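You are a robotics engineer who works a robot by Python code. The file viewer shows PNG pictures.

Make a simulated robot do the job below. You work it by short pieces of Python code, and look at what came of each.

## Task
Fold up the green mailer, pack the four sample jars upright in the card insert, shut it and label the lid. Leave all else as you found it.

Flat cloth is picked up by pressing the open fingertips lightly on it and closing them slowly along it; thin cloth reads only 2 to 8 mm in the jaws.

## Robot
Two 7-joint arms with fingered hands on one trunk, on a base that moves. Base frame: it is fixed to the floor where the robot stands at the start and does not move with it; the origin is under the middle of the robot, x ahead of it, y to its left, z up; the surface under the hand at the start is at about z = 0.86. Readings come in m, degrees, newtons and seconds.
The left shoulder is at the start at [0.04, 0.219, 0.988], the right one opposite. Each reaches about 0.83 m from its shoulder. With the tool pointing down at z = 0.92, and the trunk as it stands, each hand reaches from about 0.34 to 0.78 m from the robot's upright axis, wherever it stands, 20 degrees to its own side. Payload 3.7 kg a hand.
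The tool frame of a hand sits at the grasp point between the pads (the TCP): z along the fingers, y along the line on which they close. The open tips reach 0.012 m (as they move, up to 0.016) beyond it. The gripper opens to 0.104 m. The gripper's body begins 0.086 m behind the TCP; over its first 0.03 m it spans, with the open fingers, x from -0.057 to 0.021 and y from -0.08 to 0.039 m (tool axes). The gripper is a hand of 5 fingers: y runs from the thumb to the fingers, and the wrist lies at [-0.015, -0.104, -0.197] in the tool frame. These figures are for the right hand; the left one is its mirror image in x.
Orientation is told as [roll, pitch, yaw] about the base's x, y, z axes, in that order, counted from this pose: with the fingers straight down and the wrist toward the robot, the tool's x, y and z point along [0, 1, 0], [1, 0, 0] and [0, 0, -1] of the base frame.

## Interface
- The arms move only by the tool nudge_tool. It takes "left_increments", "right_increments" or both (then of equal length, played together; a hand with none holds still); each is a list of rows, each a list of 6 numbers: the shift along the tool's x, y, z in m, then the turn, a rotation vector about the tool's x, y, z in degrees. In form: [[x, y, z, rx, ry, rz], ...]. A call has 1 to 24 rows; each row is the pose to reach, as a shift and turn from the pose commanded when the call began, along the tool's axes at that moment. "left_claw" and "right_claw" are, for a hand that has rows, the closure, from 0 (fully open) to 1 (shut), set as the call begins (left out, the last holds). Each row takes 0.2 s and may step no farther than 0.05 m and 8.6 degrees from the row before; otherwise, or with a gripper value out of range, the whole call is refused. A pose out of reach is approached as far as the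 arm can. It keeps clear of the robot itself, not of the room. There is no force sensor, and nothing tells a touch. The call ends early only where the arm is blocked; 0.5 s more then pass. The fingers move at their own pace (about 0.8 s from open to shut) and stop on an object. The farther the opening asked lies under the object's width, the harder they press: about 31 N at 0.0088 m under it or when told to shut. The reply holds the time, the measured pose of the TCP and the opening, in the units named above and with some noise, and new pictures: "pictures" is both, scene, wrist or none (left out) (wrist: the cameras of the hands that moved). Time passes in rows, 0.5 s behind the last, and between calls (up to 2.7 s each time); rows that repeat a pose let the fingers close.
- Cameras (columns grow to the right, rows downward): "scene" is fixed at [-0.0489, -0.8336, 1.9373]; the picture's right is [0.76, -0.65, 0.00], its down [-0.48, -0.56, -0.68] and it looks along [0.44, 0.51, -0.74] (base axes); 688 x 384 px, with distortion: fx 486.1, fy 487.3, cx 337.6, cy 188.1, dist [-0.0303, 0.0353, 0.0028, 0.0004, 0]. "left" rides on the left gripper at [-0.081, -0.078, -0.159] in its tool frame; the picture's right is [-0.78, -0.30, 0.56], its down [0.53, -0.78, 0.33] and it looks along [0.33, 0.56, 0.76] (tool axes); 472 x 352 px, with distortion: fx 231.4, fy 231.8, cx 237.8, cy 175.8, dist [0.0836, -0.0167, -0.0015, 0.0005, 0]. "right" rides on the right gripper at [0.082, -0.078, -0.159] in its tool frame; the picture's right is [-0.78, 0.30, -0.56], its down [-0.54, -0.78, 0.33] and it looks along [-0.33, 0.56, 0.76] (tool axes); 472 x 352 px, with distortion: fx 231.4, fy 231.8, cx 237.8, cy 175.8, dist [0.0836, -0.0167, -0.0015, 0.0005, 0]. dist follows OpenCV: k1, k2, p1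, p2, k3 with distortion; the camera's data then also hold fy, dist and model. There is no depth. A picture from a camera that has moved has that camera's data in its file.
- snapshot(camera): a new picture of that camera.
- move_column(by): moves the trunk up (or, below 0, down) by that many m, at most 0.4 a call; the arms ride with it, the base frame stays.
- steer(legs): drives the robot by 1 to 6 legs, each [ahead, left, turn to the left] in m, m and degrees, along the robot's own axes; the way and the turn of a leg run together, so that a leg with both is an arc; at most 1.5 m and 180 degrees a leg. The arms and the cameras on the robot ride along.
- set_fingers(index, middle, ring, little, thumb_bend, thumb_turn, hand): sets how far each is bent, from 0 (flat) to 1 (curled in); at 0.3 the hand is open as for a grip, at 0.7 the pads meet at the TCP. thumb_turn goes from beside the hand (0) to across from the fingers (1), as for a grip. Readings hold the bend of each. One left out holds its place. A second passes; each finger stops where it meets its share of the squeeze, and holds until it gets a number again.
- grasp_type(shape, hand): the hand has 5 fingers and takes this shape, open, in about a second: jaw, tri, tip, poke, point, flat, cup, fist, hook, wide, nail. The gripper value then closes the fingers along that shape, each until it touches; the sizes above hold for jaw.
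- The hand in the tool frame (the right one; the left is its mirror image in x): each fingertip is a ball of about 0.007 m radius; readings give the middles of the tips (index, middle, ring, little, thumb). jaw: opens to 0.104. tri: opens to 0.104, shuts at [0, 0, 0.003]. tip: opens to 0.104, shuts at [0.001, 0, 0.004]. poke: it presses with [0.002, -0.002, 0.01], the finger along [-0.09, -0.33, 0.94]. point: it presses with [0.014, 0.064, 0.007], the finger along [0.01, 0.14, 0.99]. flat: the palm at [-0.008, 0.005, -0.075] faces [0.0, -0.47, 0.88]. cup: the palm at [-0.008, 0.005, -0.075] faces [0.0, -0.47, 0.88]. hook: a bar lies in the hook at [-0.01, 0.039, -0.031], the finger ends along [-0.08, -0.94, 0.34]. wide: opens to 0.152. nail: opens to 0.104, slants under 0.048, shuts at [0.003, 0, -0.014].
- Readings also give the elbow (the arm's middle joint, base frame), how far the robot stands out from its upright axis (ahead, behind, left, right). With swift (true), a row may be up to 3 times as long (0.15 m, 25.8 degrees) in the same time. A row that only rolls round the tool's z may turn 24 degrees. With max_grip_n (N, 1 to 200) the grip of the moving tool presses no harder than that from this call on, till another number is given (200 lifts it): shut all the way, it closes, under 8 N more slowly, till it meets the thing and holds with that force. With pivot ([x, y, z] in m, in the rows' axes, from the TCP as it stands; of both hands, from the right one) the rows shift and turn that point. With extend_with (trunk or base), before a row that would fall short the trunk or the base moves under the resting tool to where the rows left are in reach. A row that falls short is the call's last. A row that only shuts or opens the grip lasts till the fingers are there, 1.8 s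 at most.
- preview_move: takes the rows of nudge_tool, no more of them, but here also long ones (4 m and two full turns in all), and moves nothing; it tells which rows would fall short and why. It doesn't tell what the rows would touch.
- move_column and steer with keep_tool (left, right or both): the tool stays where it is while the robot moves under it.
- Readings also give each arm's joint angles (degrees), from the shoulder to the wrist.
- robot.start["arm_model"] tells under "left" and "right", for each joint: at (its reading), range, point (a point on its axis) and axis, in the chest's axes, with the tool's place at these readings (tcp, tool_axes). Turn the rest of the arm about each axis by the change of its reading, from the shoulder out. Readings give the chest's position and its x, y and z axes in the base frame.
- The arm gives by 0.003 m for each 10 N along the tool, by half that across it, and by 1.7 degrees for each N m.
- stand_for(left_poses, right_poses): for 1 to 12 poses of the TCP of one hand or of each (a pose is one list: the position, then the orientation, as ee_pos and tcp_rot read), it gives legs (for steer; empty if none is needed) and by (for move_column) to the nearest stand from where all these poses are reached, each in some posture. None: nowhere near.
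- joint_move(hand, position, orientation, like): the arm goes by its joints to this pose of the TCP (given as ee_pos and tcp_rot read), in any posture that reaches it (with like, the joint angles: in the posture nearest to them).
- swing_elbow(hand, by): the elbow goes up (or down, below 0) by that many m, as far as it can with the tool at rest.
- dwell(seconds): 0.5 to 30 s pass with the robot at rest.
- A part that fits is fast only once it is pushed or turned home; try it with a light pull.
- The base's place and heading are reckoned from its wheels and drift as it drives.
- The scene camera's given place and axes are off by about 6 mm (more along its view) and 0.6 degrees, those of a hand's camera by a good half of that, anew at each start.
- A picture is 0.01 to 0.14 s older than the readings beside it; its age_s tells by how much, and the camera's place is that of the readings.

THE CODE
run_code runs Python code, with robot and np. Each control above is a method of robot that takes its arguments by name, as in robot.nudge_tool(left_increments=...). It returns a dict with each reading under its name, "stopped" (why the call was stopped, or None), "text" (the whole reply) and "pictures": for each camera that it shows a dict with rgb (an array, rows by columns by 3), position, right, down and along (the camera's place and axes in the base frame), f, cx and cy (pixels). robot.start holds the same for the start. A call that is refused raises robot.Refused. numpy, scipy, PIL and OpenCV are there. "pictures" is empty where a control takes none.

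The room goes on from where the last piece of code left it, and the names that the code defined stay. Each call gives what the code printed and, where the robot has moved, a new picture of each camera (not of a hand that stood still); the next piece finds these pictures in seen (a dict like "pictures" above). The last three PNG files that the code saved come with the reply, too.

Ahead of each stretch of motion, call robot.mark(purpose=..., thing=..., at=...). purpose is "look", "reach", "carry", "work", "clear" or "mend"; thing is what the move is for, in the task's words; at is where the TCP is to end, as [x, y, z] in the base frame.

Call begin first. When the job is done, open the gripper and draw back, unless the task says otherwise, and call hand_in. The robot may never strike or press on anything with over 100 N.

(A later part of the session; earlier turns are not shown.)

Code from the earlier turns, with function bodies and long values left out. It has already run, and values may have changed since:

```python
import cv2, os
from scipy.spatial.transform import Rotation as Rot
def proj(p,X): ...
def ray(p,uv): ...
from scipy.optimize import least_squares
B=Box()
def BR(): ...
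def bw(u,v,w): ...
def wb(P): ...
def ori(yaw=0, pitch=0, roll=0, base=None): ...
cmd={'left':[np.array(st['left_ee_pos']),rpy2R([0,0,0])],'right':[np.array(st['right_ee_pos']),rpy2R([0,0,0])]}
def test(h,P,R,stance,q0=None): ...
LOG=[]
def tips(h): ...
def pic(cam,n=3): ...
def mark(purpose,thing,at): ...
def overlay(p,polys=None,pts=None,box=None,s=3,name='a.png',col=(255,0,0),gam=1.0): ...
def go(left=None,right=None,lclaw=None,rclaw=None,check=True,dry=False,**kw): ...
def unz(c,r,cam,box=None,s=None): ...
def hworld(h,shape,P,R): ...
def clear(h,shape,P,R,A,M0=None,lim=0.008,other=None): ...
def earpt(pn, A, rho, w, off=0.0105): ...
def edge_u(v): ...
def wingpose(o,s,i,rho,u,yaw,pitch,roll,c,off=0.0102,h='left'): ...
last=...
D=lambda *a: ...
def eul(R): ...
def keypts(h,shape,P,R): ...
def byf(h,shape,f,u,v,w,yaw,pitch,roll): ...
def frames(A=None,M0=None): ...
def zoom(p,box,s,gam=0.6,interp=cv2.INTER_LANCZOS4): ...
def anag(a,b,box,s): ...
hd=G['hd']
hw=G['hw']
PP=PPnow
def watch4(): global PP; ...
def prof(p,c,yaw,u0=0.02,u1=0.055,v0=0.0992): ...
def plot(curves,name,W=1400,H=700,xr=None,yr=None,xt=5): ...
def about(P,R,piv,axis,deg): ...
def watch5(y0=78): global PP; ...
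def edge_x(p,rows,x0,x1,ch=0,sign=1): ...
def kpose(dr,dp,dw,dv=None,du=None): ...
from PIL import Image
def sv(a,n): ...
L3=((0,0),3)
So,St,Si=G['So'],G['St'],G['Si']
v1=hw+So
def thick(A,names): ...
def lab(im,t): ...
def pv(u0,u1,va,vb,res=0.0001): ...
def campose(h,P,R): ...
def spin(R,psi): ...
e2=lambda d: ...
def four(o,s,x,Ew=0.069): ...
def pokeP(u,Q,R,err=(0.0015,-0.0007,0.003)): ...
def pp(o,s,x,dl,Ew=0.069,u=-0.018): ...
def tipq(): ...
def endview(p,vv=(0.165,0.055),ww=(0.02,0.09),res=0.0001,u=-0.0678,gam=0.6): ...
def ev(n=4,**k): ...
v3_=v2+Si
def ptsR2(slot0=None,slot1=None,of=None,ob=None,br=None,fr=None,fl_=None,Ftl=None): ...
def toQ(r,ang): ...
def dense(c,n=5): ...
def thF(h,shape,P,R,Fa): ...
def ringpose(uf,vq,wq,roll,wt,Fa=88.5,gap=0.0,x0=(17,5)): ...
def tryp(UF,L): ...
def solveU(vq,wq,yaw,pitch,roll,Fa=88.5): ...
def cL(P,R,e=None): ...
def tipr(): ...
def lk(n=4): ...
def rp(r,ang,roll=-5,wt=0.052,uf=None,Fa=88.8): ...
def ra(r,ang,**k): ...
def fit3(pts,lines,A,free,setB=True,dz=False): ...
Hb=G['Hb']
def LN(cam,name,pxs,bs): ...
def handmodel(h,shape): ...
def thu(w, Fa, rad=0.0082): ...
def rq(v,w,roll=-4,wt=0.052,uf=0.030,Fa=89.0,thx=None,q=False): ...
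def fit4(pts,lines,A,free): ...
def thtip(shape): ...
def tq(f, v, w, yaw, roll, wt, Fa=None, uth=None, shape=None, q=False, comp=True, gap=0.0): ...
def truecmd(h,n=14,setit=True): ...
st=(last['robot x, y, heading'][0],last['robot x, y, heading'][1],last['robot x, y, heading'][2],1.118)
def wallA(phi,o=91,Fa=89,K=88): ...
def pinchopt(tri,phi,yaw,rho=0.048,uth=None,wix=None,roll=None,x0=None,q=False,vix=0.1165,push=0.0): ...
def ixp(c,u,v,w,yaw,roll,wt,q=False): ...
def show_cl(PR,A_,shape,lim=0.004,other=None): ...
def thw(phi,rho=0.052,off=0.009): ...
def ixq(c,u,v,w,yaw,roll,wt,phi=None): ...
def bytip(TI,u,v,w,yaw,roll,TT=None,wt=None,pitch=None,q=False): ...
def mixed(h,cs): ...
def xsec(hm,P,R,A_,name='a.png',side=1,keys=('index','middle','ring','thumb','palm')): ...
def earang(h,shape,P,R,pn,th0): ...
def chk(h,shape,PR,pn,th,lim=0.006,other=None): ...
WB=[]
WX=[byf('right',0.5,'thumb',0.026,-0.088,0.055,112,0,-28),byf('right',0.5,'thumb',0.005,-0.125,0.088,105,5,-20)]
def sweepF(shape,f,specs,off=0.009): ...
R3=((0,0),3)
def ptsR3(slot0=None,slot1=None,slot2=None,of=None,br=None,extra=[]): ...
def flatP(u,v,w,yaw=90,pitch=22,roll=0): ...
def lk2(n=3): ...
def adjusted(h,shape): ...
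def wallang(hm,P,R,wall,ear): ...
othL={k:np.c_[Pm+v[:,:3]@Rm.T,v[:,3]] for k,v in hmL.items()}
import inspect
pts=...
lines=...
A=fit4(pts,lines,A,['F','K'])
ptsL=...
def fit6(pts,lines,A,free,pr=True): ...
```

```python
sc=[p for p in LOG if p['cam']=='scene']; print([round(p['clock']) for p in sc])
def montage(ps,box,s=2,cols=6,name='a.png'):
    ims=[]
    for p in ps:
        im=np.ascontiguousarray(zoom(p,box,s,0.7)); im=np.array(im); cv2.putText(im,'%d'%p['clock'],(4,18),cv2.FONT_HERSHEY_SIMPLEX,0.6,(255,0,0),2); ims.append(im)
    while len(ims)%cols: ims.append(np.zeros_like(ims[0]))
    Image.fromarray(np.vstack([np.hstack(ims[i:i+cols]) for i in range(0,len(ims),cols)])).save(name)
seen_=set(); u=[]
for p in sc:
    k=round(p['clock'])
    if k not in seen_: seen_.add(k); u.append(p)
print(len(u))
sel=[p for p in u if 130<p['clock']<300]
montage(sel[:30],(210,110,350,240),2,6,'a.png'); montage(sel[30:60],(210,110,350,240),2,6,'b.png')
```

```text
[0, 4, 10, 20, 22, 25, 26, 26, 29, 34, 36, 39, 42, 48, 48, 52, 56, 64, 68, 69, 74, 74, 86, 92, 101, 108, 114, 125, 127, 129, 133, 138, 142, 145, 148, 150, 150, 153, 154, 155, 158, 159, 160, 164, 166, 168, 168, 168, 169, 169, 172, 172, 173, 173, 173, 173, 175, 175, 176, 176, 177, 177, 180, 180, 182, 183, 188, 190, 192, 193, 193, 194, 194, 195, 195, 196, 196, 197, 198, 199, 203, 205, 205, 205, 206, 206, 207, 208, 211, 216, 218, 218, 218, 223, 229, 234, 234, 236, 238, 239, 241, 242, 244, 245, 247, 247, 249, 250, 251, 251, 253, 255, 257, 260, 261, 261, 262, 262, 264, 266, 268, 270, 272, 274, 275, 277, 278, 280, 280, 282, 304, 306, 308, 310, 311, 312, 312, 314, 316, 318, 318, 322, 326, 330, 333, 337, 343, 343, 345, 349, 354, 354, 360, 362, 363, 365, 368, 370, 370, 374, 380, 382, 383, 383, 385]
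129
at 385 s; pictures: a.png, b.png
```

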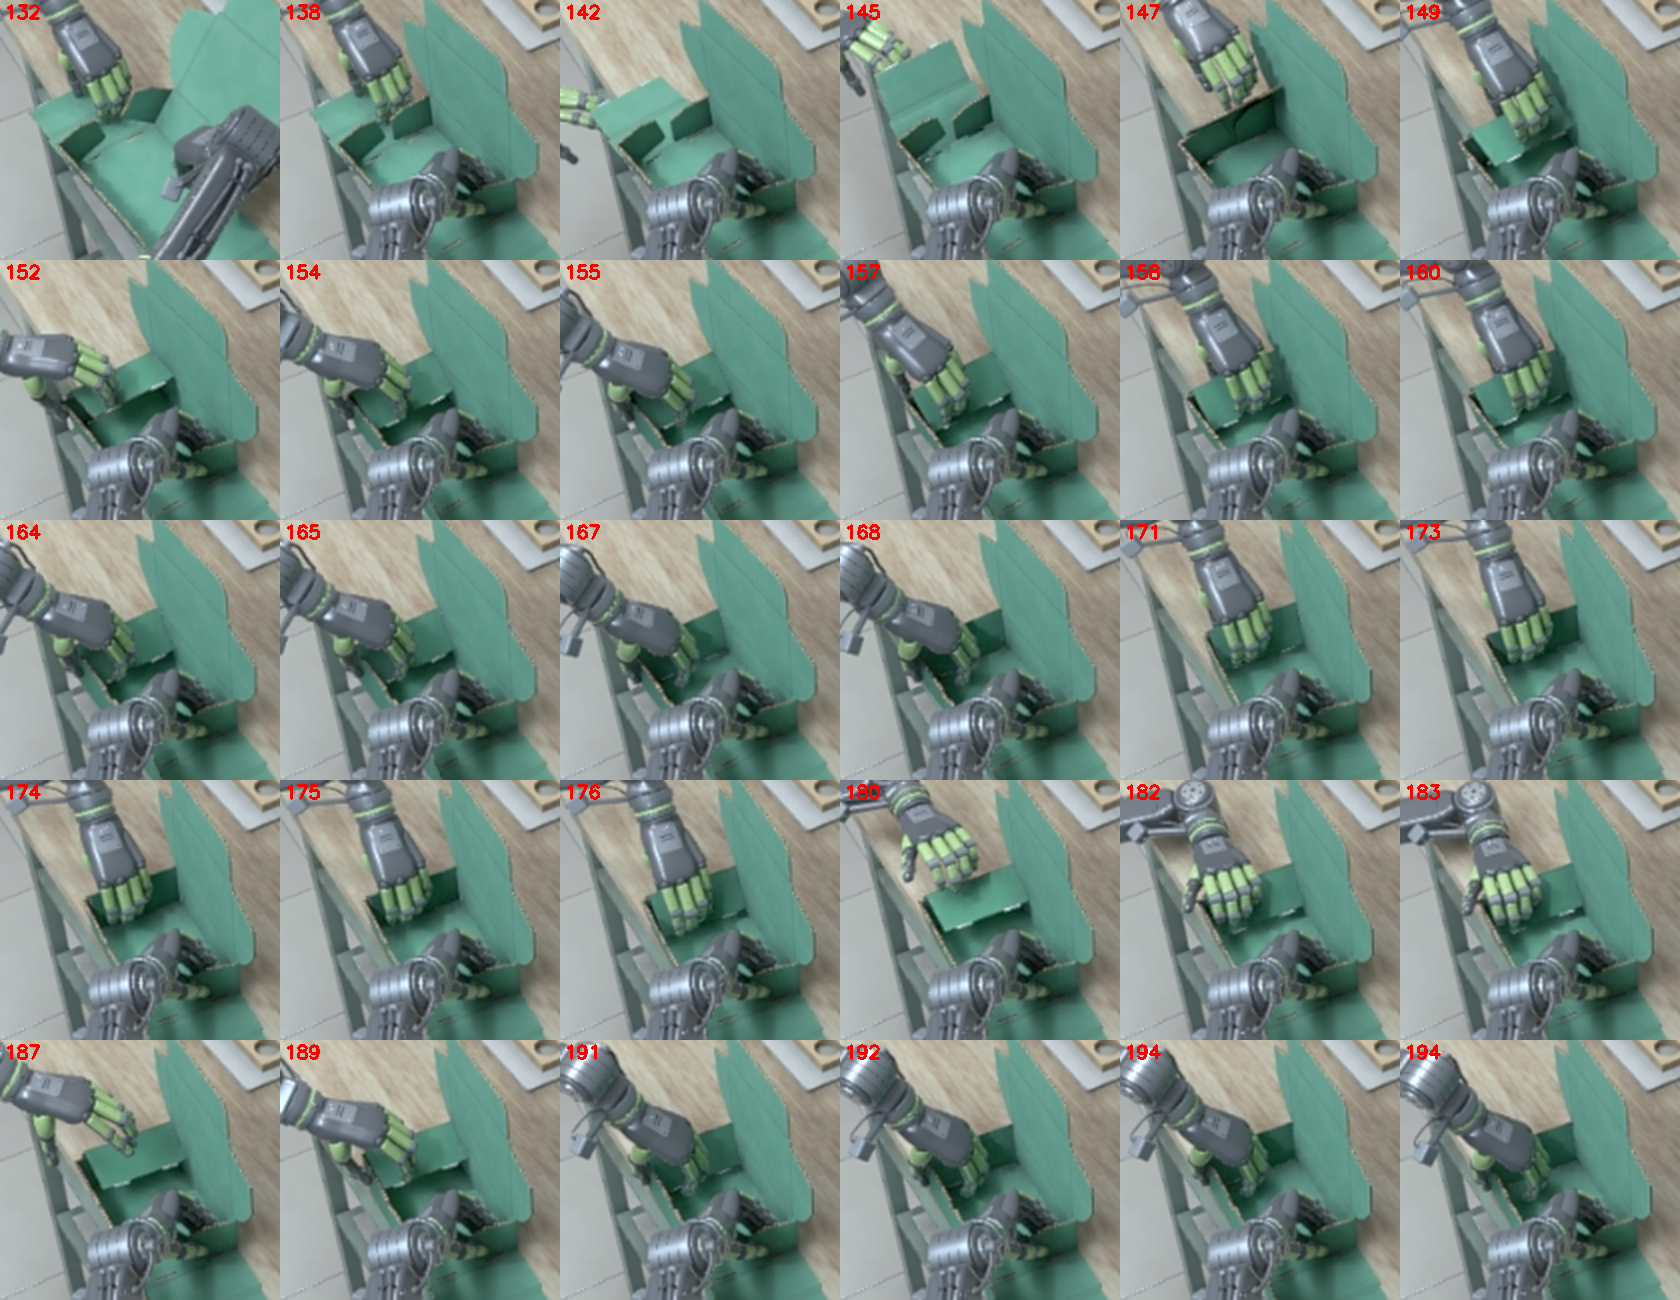

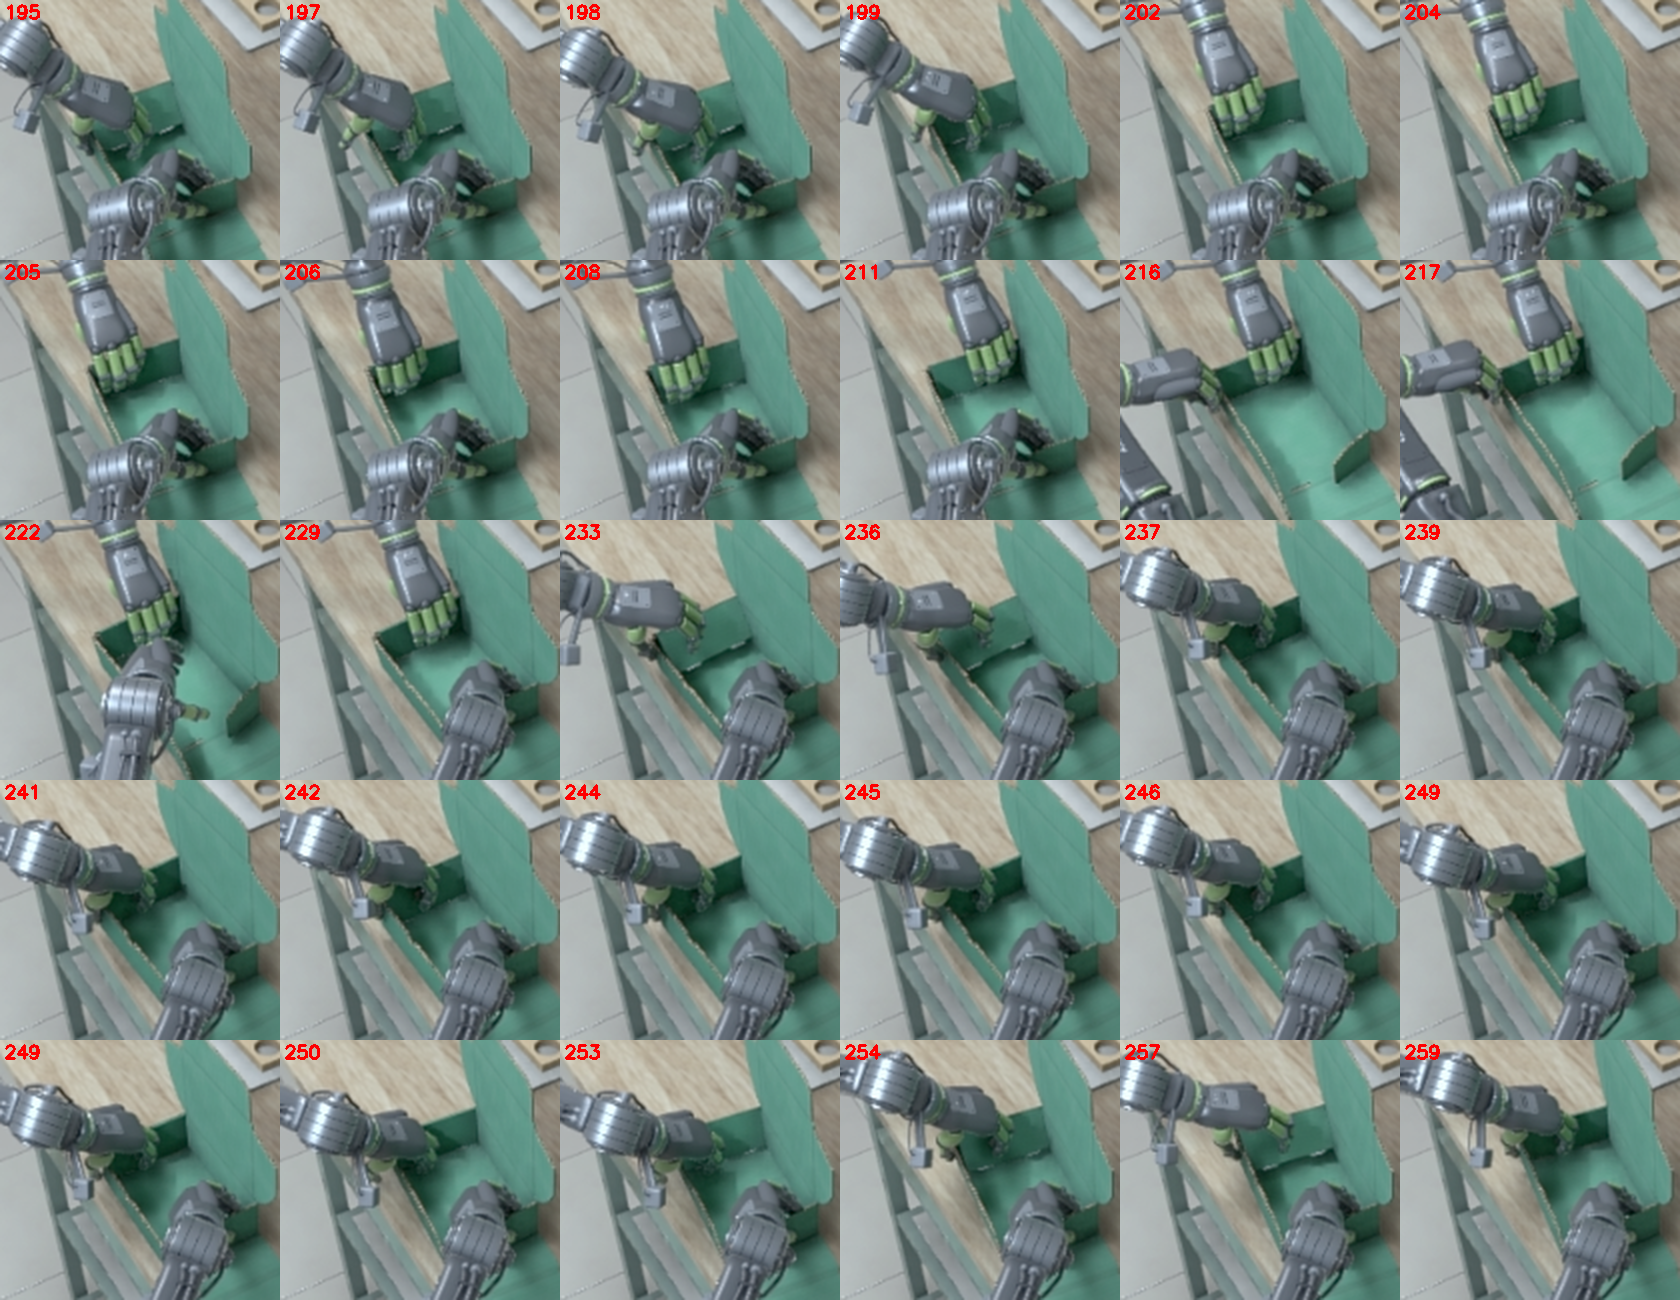

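```python
B0=(B.c.copy(),B.yaw)
PL_rel=(wb(cmd['left'][0]),BR().T@cmd['left'][1]); print('left rel',PL_rel[0])
print('st',st,last['right_joint angles'],last['left_joint angles'])
for P,R,*_ in WB: print('WB',np.round(P,3))
def place(yaw,y,eu=-0.034):
    B.yaw=yaw; B.c=np.array([0.5,y,0.8611])
    for _ in range(4): B.c[0]+=(edge_u(-0.2327)-eu)*np.cos(np.radians(yaw+9.8))
    return B.c.copy()
def earpath(K=86):
    A_=dict(A,K=K); out=[]
    for th,yaw,roll in ((62,130,-38),(90,126,-36),(115,121,-34),(138,116,-32),(158,112,-30)):
        X=earpt('eKR',dict(A_,eKR=th),0.05,0.036,off=0.009); out.append(byf('right',0.5,'thumb',*X,yaw,0,roll))
    return out
LS=[(0,0,0,.049,-.052,48,55,0,.024),(25,6,6,.047,-.045,58,48,0,.0102),(52,12,12,.045,-.03,70,39,0,.0102),(79,20,20,.041,-.018,82,30,.5,.0102),(90,46,44,.041,-.018,90,15,.5,.0102),(90,67,63,.041,-.018,90,3,.5,.0102)]
def liftpath(): return [wingpose(o,s,i,r,u,y,p,0,c,off=f,h='right') for o,s,i,r,u,y,p,c,f in LS]+[(bw(-0.014,-0.104,0.028),ori(90,0,0))]
def reach(h,path,q0):
    o=[];q=np.array(q0,float)
    for P,R in path:
        q,e,mg,el=test(h,P,R,st,q); o.append('%d%s'%(mg,'' if e<0.002 else '!%.3f'%e))
    return ' '.join(o),np.round(q).astype(int)
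for yaw in (-34,-28,-22):
  for y in (-0.06,0.0,0.05):
    c=place(yaw,y)
    print(yaw,np.round(c,3),'corner in %.3f'%(-0.071-edge_u(-0.108)),'L',reach('left',[(bw(*PL_rel[0])-[0,0,0.014],BR()@PL_rel[1])],last['left_joint angles']),'ear',reach('right',earpath(),last['right_joint angles']),'lift',reach('right',liftpath(),last['right_joint angles']))
B.c,B.yaw=B0[0].copy(),B0[1]
```

```text
left rel [-0.03059029  0.09601491  0.02698535]
st (-0.0768, 0.0901, -10.0, 1.118) [63.6, 33.1, -53.3, 49.0, 115.6, -65.0, -75.5] [74.8, -5.6, -58.8, 38.1, 14.7, -80.8, 87.6]
WB [ 0.492 -0.129  0.895]
WB [ 0.509 -0.108  0.898]
WB [ 0.531 -0.096  0.899]
WB [ 0.553 -0.093  0.899]
WB [ 0.569 -0.095  0.899]
-34 [ 0.516 -0.06   0.861] corner in 0.019 L ('17', array([ 70,   9, -71,  74,  23, -98, 103])) ear ('53 54 55 55 51', array([ 67,  29, -58,  77,  77, -60, -60])) lift ('34 25 30 45 44 42 44', array([ 68,  37, -60,  81,  87, -70, -30]))
-34 [0.526 0.    0.861] corner in 0.019 L ('18', array([ 68,  19, -68,  82,  24, -97, 100])) ear ('54 54 52 48 44', array([ 69,  22, -62,  75,  73, -58, -54])) lift ('30 20 25 42 47 45 46', array([ 70,  30, -63,  81,  83, -68, -23]))
-34 [0.535 0.05  0.861] corner in 0.019 L ('20', array([ 66,  26, -66,  86,  25, -95,  97])) ear ('55 50 46 41 37', array([ 71,  15, -65,  71,  70, -56, -50])) lift ('28 17 22 41 54 47 47', array([ 74,  24, -69,  79,  83, -64, -18]))
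-28 [ 0.494 -0.06   0.861] corner in 0.004 L ('9', array([  71,   10,  -74,   80,   26, -106,  113])) ear ('48 50 51 53 53', array([ 65,  30, -56,  80,  82, -62, -67])) lift ('36 32 37 46 41 40 42', array([ 68,  38, -60,  82,  92, -72, -37]))
-28 [0.505 0.    0.861] corner in 0.004 L ('10', array([  69,   19,  -72,   88,   27, -104,  110])) ear ('53 54 54 50 46', array([ 68,  23, -61,  78,  78, -59, -60])) lift ('35 26 30 45 45 43 45', array([ 69,  32, -63,  81,  88, -70, -30]))
-28 [0.513 0.05  0.861] corner in 0.004 L ('12', array([  68,   27,  -70,   92,   27, -102,  107])) ear ('55 52 47 43 39', array([ 70,  17, -64,  74,  75, -58, -56])) lift ('31 21 27 44 48 45 46', array([ 71,  25, -65,  80,  85, -68, -25]))
-22 [ 0.471 -0.06   0.861] corner in -0.010 L ('3', array([  75,   10,  -81,   85,   34, -111,  126])) ear ('43 45 48 50 50', array([ 64,  32, -55,  82,  86, -64, -73])) lift ('39 40 43 41 38 38 40', array([ 68,  40, -61,  82,  96, -74, -43]))
-22 [0.482 0.    0.861] corner in -0.010 L ('4', array([  73,   20,  -79,   93,   33, -110,  123])) ear ('47 49 51 51 48', array([ 67,  25, -59,  80,  82, -62, -66])) lift ('38 32 36 46 41 41 43', array([ 69,  33, -63,  82,  92, -72, -36]))
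-22 [0.49  0.05  0.861] corner in -0.010 L ('6', array([  71,   28,  -76,   98,   32, -109,  119])) ear ('51 52 49 45 41', array([ 69,  19, -63,  77,  79, -60, -62])) lift ('36 27 32 47 44 43 44', array([ 71,  27, -65,  81,  89, -70, -31]))
at 385 s; pictures: none, as the robot has not moved
```

```python
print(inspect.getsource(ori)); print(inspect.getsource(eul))
def ypr(R,yaw0=None):
    s_=least_squares(lambda x:Rot.from_matrix(ori(*x).T@R).as_rotvec(),[90 if yaw0 is None else yaw0,10,0]); return np.round(s_.x,1)
print([ypr(w[1]) for w in WB],[ypr(w[1]) for w in WX])
print([np.round(w[0]+w[1]@handmodel('right',0.5)['thumb'][-1,:3],3) for w in WB+WX])
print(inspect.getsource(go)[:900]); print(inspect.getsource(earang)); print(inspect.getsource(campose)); print(list(othL), list(handmodel('right',0.5)))
```

```text
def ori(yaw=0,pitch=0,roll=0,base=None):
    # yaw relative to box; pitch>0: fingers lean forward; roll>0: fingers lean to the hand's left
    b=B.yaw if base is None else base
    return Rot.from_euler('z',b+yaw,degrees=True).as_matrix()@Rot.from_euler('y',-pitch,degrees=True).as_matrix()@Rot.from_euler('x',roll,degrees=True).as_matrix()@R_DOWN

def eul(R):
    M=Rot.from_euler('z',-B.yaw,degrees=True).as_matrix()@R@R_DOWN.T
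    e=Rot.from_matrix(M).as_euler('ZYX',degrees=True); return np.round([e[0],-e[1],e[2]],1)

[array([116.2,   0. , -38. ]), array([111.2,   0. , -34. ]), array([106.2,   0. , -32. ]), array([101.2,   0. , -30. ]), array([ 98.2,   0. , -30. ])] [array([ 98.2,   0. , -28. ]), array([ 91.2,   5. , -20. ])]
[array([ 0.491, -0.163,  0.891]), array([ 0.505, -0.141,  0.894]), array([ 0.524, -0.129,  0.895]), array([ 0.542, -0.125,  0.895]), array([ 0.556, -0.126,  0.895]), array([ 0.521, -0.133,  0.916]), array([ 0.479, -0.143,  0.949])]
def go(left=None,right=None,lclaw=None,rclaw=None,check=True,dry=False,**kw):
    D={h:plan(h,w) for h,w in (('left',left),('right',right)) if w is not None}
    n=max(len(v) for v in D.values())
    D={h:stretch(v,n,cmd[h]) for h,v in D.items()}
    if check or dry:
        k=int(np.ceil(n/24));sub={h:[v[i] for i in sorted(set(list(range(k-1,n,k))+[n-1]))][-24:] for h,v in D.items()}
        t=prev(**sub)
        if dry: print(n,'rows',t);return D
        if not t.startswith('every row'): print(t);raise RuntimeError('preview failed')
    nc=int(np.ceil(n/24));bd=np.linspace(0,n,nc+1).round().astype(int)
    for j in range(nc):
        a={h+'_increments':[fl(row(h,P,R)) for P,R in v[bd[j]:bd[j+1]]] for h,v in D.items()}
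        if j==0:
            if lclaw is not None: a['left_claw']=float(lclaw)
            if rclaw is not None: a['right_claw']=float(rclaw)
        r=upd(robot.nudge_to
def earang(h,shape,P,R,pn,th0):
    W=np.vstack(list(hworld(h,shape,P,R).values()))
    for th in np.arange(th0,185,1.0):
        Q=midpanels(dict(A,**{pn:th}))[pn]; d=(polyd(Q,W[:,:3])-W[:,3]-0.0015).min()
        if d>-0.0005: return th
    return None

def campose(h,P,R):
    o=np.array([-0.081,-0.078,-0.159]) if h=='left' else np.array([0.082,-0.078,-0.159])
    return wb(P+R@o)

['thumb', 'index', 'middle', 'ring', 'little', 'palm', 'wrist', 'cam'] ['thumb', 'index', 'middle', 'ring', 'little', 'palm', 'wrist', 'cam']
at 385 s; pictures: none, as the robot has not moved
```

```python
cT=place(-31,-0.01); print(cT)
A_=dict(A,K=87,F=86,eFR=88,eKR=76,oL=90,sL=90,iL=90)
PLt=(bw(*PL_rel[0])-[0,0,0.014],BR()@PL_rel[1]); oL_=hworld('left',0.9,*PLt)
def earpath(K=87,specs=((66,0.052,130,-38),(90,0.05,126,-35),(115,0.05,121,-33),(138,0.05,116,-31),(156,0.05,112,-30)),w=0.036):
    A2=dict(A,K=K); out=[]
    for th,rho,yaw,roll in specs:
        X=earpt('eKR',dict(A2,eKR=th),rho,w,off=0.009); out.append(byf('right',0.5,'thumb',*X,yaw,0,roll))
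    return out
Aold=A; A=A_
EP=earpath()
for (P,R),th in zip(EP,(76,90,115,138,156)):
    print(keypts('right',0.5,P,R),np.round(campose('right',P,R),3)); chk('right',0.5,(P,R),'eKR',th,lim=0.008,other=oL_)
for dz in (0.02,0.04,0.06):
    print(dz,clear('right',0.5,EP[0][0]+[0,0,dz],EP[0][1],A_,lim=0.008,other=oL_))
A=Aold
B.c,B.yaw=B0[0].copy(),B0[1]
```

```text
[ 0.51397738 -0.01        0.8611    ]
{'th': [0.0295, -0.134, 0.036], 'ix': [-0.0161, -0.0861, 0.0315], 'mid': [-0.0056, -0.0772, 0.0416], 'rpip': [-0.0199, -0.0775, 0.0834], 'rdip': [-0.0072, -0.0727, 0.067]} [-0.069 -0.274  0.115]
  th 76 -> 64.0 [(-4, 'index3', 'eFR'), (0, 'thumb15', 'eKR')]
{'th': [0.0233, -0.1136, 0.036], 'ix': [-0.019, -0.0628, 0.0317], 'mid': [-0.0075, -0.0544, 0.0411], 'rpip': [-0.02, -0.0524, 0.0834], 'rdip': [-0.0077, -0.049, 0.0664]} [-0.081 -0.244  0.123]
  th 90 -> 89.0 [(0, 'thumb15', 'eKR')]
{'th': [0.0242, -0.0916, 0.036], 'ix': [-0.0136, -0.0374, 0.0319], 'mid': [-0.0012, -0.0299, 0.0407], 'rpip': [-0.0122, -0.026, 0.0834], 'rdip': [-0.0002, -0.024, 0.0659]} [-0.088 -0.211  0.129]
  th 115 -> 114.0 [(0, 'thumb15', 'eKR')]
{'th': [0.0332, -0.0735, 0.036], 'ix': [0.0001, -0.0162, 0.0321], 'mid': [0.0134, -0.0097, 0.0404], 'rpip': [0.0042, -0.0042, 0.0833], 'rdip': [0.0158, -0.0035, 0.0654]} [-0.086 -0.181  0.134]
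  th 138 -> 137.0 [(0, 'thumb15', 'eKR')]
{'th': [0.0448, -0.0626, 0.036], 'ix': [0.0157, -0.0031, 0.0321], 'mid': [0.0296, 0.0025, 0.0402], 'rpip': [0.0214, 0.0089, 0.0832], 'rdip': [0.0327, 0.0086, 0.0652]} [-0.08  -0.161  0.137]
  th 156 -> 156.0 [(0, 'thumb15', 'eKR')]
0.02 [(6, 'index6', 'eFR')]
0.04 []
0.06 []
at 385 s; pictures: none, as the robot has not moved
```

```python
Pl,Rl=cmd['left']; Pr,Rr=cmd['right']
PRu=(Pr+D(-0.02,-0.02,0.075),ori(100,18,-8))
print(clear('right',0.5,*PRu,dict(A,K=87,eFR=88,eKR=76),lim=0.012))
mark('work','left wall of the mailer, tabs pressed home',Pl+[0,0,-0.018])
go(left=[(Pl+[0,0,-0.018],Rl,3)],right=[(Pr+D(0,0,0.025),Rr,1),(*PRu,2)])
print([np.round(wb(t),4).tolist() for t in tips('left')])
lk2(3)
```

```text
[]
left tcp [0.6365 0.0168 0.8794] box [-0.0269  0.0955  0.0183] err mm [ 3.6 -0.5  9.3] deg [ 1.2 -0.3 -0.3] gap 0.0077 bend [0.58, 0.61, 0.7, 0.7, 0.73, 1.0] q [ 76  -6 -66  36  20 -78  90]
right tcp [ 0.4858 -0.2104  0.9301] box [-0.0253 -0.1771  0.069 ] err mm [-1.  -0.9 -0.8] deg [-0.   0.1 -0.1] gap 0.0003 bend [0.0, 0.0, 0.0, 0.0, 0.32, 0.0] q [ 68  42 -54  67 110 -67 -65]
[[-0.0112, 0.1159, 0.0195], [-0.0332, 0.1127, 0.0077], [-0.0498, 0.1114, 0.0133], [-0.0643, 0.1183, 0.022], [-0.0198, 0.0953, 0.0219]]
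at 387 s; pictures: scene, right, left, a.png, b.png, c.png
```

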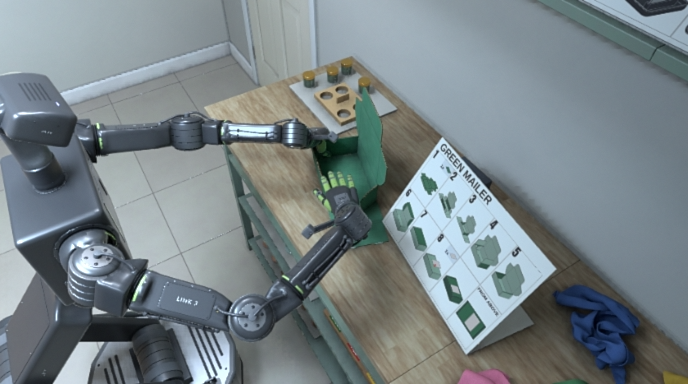

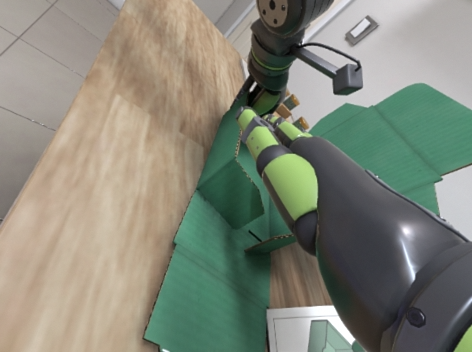

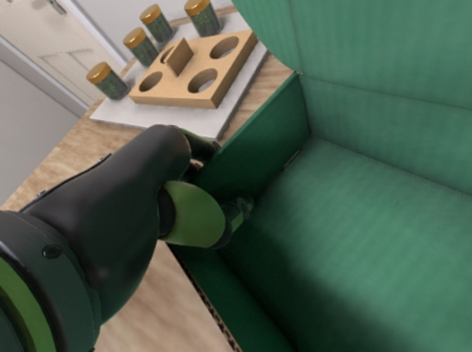

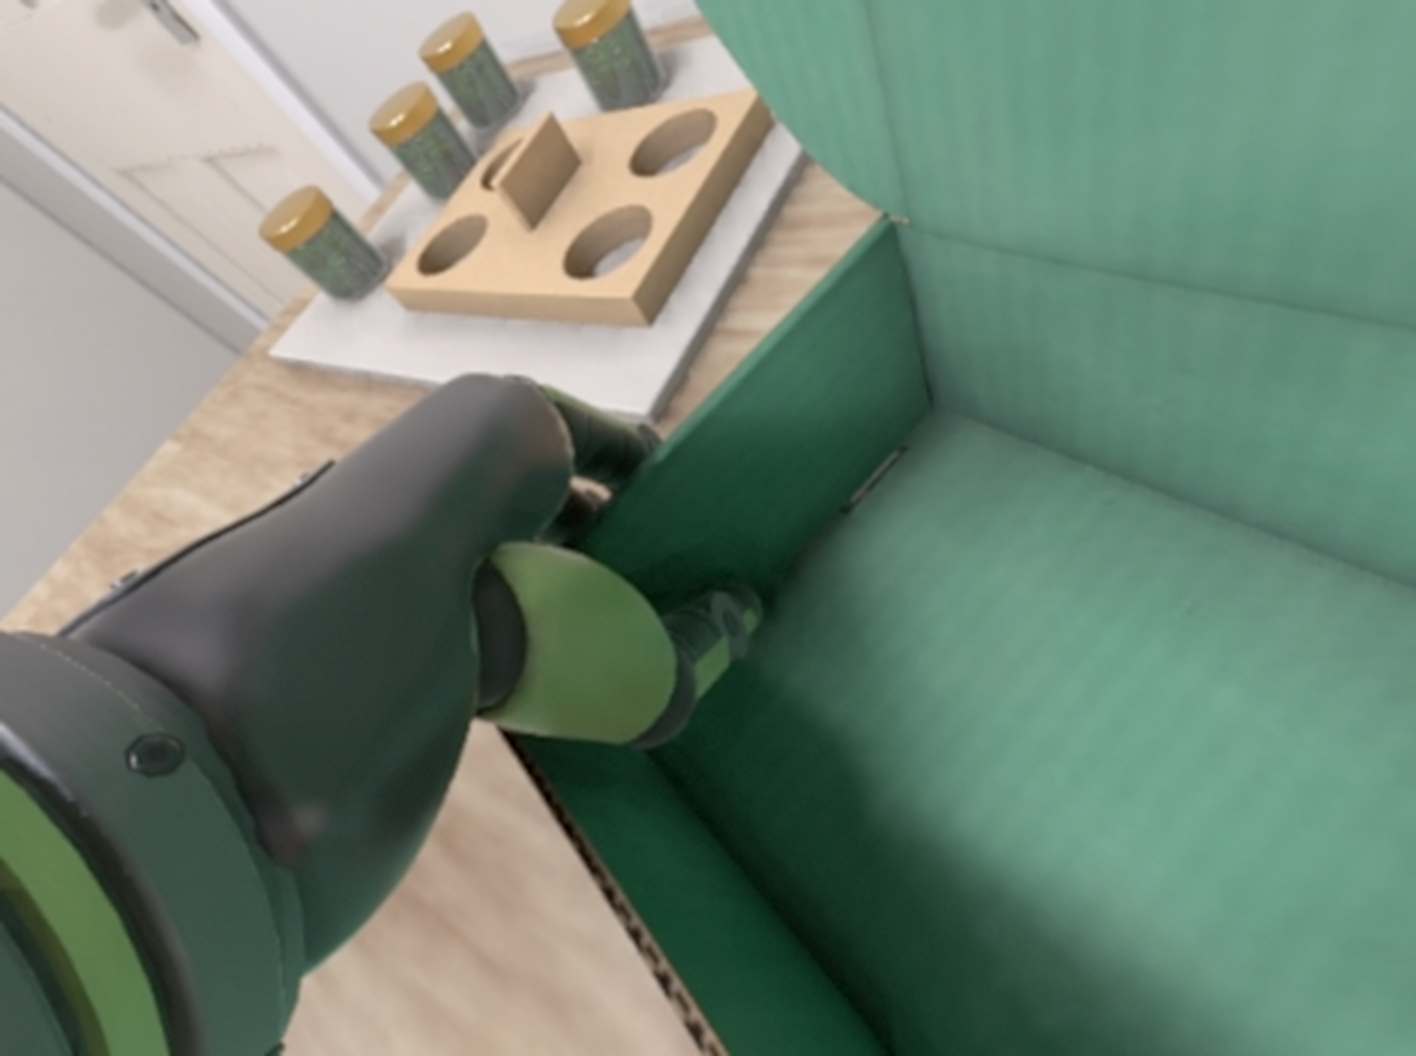

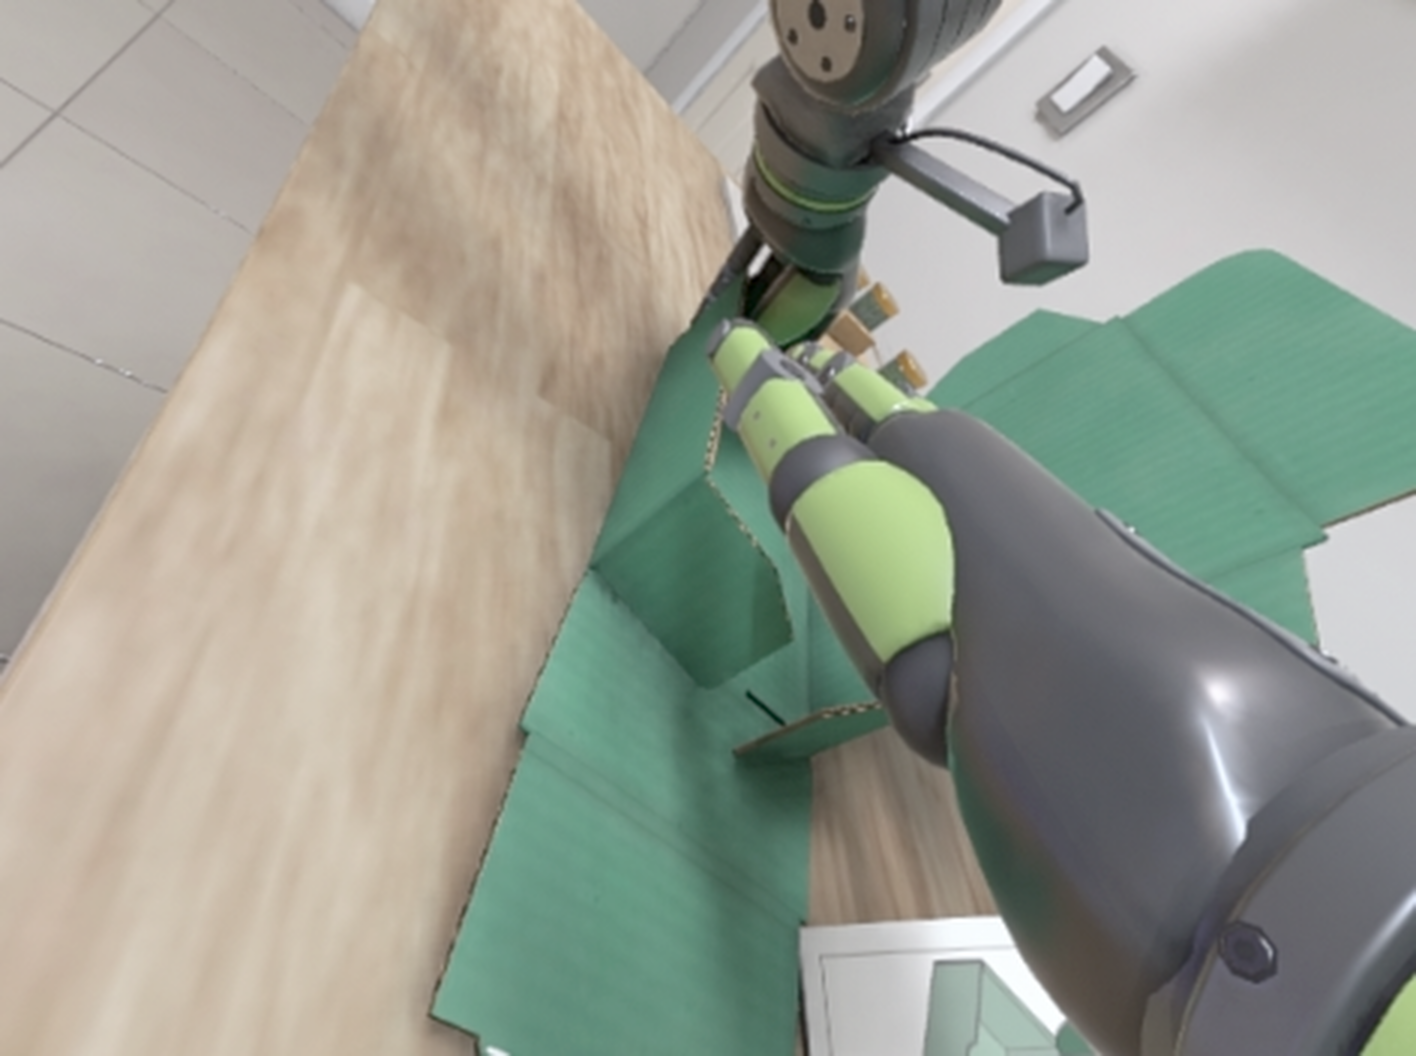

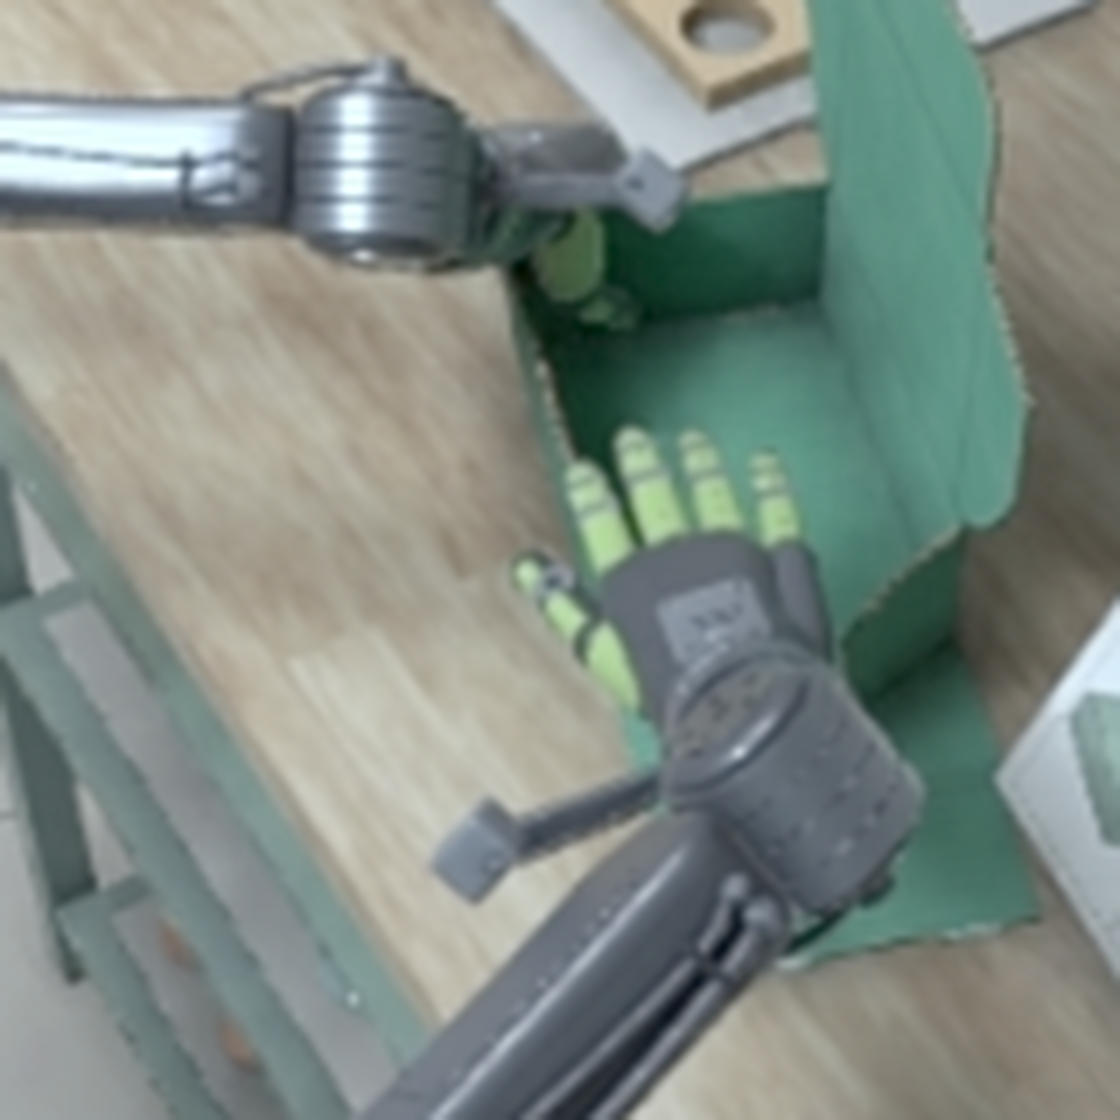

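```python
pts=ptsR3(slot2=(748,692),of=(523,725),br=(811,758))+[('right','oR',0.0722,-hw-So,0,(805,922),R3),('right','iR',-0.0652,-v3_,0,(433,1015),R3),
 ('left','base',0.053,0.0989,0,(906,449),L3),('left','base',0.023,0.0989,0,(846,513),L3),('left','K',hd+Hb,0.0965,0,(906,224),L3)]
lines=[LN('left','Kbot',[(1000,427),(1200,506),(1400,585)],L3),LN('left','Ktop',[(1000,244),(1200,285),(1400,326)],L3),LN('left','Fbot_in',[(680,780),(780,915),(880,1045)],L3),LN('left','Ftop',[(530,762),(620,905),(710,1045)],L3)]
x=fit6(pts,lines,A,['F','K','oR'])
p0=[p for p in LOG if p['cam']=='scene'][0]; pm=[p for p in LOG if p['cam']=='scene' and p['clock']<386][-1]; PP['scene']=pic('scene',8)
def trio(box,s): return np.hstack([zoom(p,box,s,0.8) for p in (p0,pm,PP['scene'])])
sv(np.vstack([trio((355,195,405,245),10),trio((420,120,470,170),10)]),'a.png'); sv(np.vstack([trio((440,325,490,375),10),trio((525,245,575,295),10)]),'b.png')
```

```text
d(uvw) [12.8  4.4  6. ] rot [0.25 1.44 6.54] {'F': np.float64(85.5), 'K': np.float64(90.5), 'oR': np.float64(-2.2)} [0.3 0.4 1.2 1.5 0.6 2.3 0.7 1.2] [ 0.6  0.6  0.2  0.2  0.2 -0.1  2.8 -0.1 -1.6  1.2 -0.2 -0.5]
at 387 s; pictures: a.png, b.png
```

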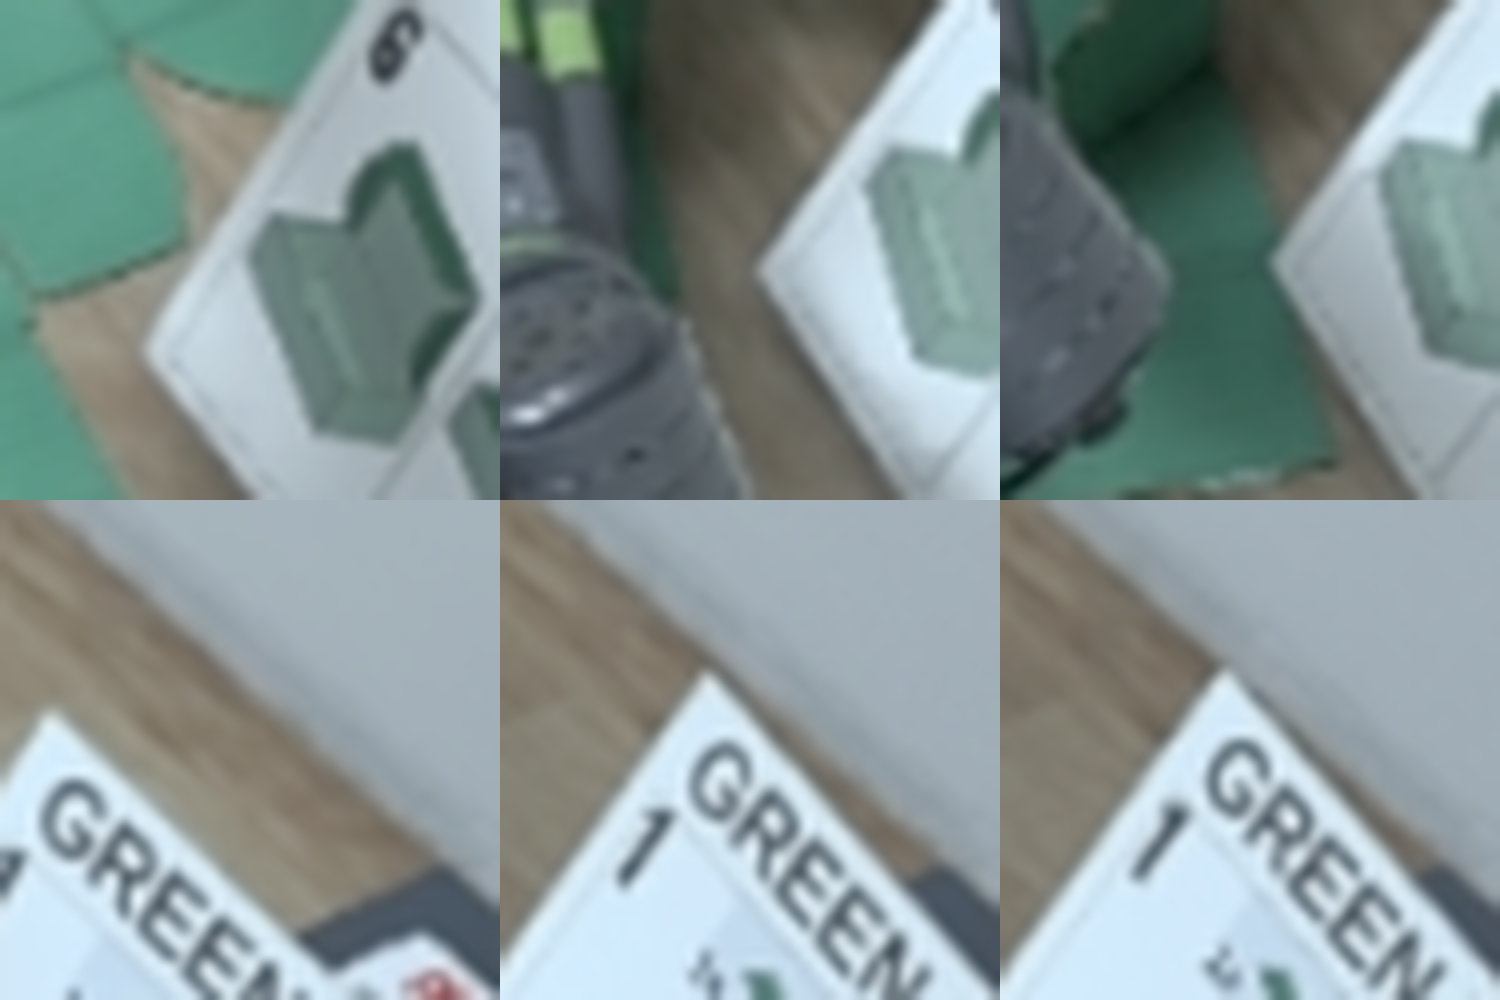

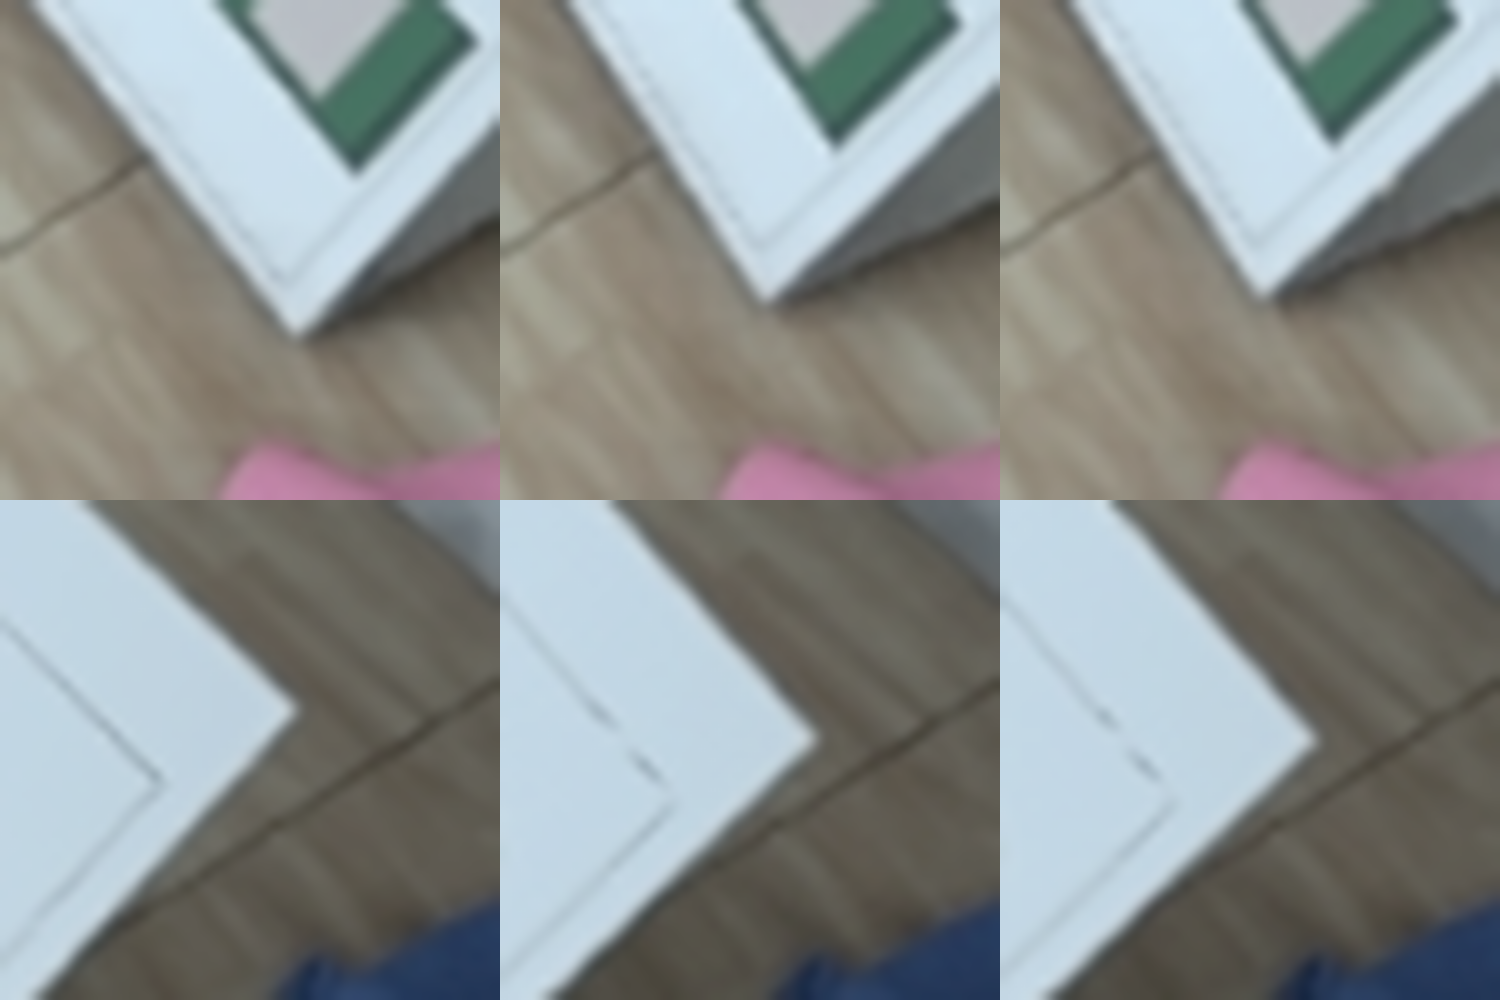

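```python
B.c=B.c+D(0.0128,0.0044,0); B.yaw+=6.54; print(B.c,B.yaw); A.update(F=85.5,K=90.5,eFR=88,eKR=76,oL=90,sL=90,iL=90)
B0=(B.c.copy(),B.yaw); PL_rel=(wb(cmd['left'][0]+[0,0,0.0125]),BR().T@cmd['left'][1]); print(PL_rel[0],eul(cmd['left'][1]))
cT=place(-31,-0.01)
EP=earpath(K=89); LP=liftpath()
def mind(W1,W2):
    a=np.vstack(list(W1.values())); b=np.vstack(list(W2.values()))
    return (np.linalg.norm(a[:,None,:3]-b[None,:,:3],axis=2)-a[:,None,3]-b[None,:,3]).min()
for yaw in (-20,-40,-60):
  for pitch in (0,12):
    for u,v in ((-0.01,0.04),(-0.01,0.06),(-0.025,0.06)):
        P,R=byf('left',1.0,'middle',u,v,0.0075,yaw,pitch,0); W=hworld('left',1.0,P,R)
        cl=[c for c in clear('left',1.0,P,R,A,lim=0.005) if c[2] not in('base','table')]
        print(yaw,pitch,u,v,'ear %.0f'%(1000*min(mind(W,hworld('right',0.5,*p)) for p in EP)),'lift %.0f'%(1000*min(mind(W,hworld('right',0.5,*p)) for p in LP)),reach('left',[(P,R)],last['left_joint angles'])[0],cl[:3])
B.c,B.yaw=B0[0].copy(),B0[1]
```

```text
[ 0.61867824 -0.08098708  0.8611    ] -27.36
[-0.03267329  0.09596075  0.02148535] [ 63.6   4.  -12. ]
-20 0 -0.01 0.04 ear -10 lift 48 47 []
-20 0 -0.01 0.06 ear 7 lift 68 48 [(2, 'little11', 'iL')]
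-20 0 -0.025 0.06 ear 14 lift 68 51 [(2, 'little11', 'iL'), (3, 'thumb6', 'F')]
-20 12 -0.01 0.04 ear 0 lift 54 54 [(4, 'thumb4', 'F')]
-20 12 -0.01 0.06 ear 18 lift 74 56 [(1, 'little11', 'iL'), (4, 'little3', 'sL'), (4, 'thumb4', 'F')]
-20 12 -0.025 0.06 ear 24 lift 74 52 [(-10, 'thumb5', 'F'), (1, 'little11', 'iL'), (4, 'little3', 'sL')]
-40 0 -0.01 0.04 ear -10 lift 44 45 []
-40 0 -0.01 0.06 ear 8 lift 64 46 []
-40 0 -0.025 0.06 ear 14 lift 64 49 [(5, 'thumb6', 'F')]
-40 12 -0.01 0.04 ear 2 lift 55 52 []
-40 12 -0.01 0.06 ear 20 lift 75 53 []
-40 12 -0.025 0.06 ear 25 lift 76 56 [(-7, 'thumb5', 'F')]
-60 0 -0.01 0.04 ear -7 lift 43 40 []
-60 0 -0.01 0.06 ear 12 lift 63 40 []
-60 0 -0.025 0.06 ear 18 lift 64 41 []
-60 12 -0.01 0.04 ear 5 lift 58 44 []
-60 12 -0.01 0.06 ear 24 lift 78 44 [(-6, 'thumb5', 'iL'), (-6, 'thumb5', 'sL'), (-3, 'thumb5', 'eFL')]
-60 12 -0.025 0.06 ear 30 lift 80 45 [(-6, 'thumb5', 'iL'), (-6, 'thumb5', 'sL'), (-3, 'thumb5', 'eFL')]
at 387 s; pictures: none, as the robot has not moved
```

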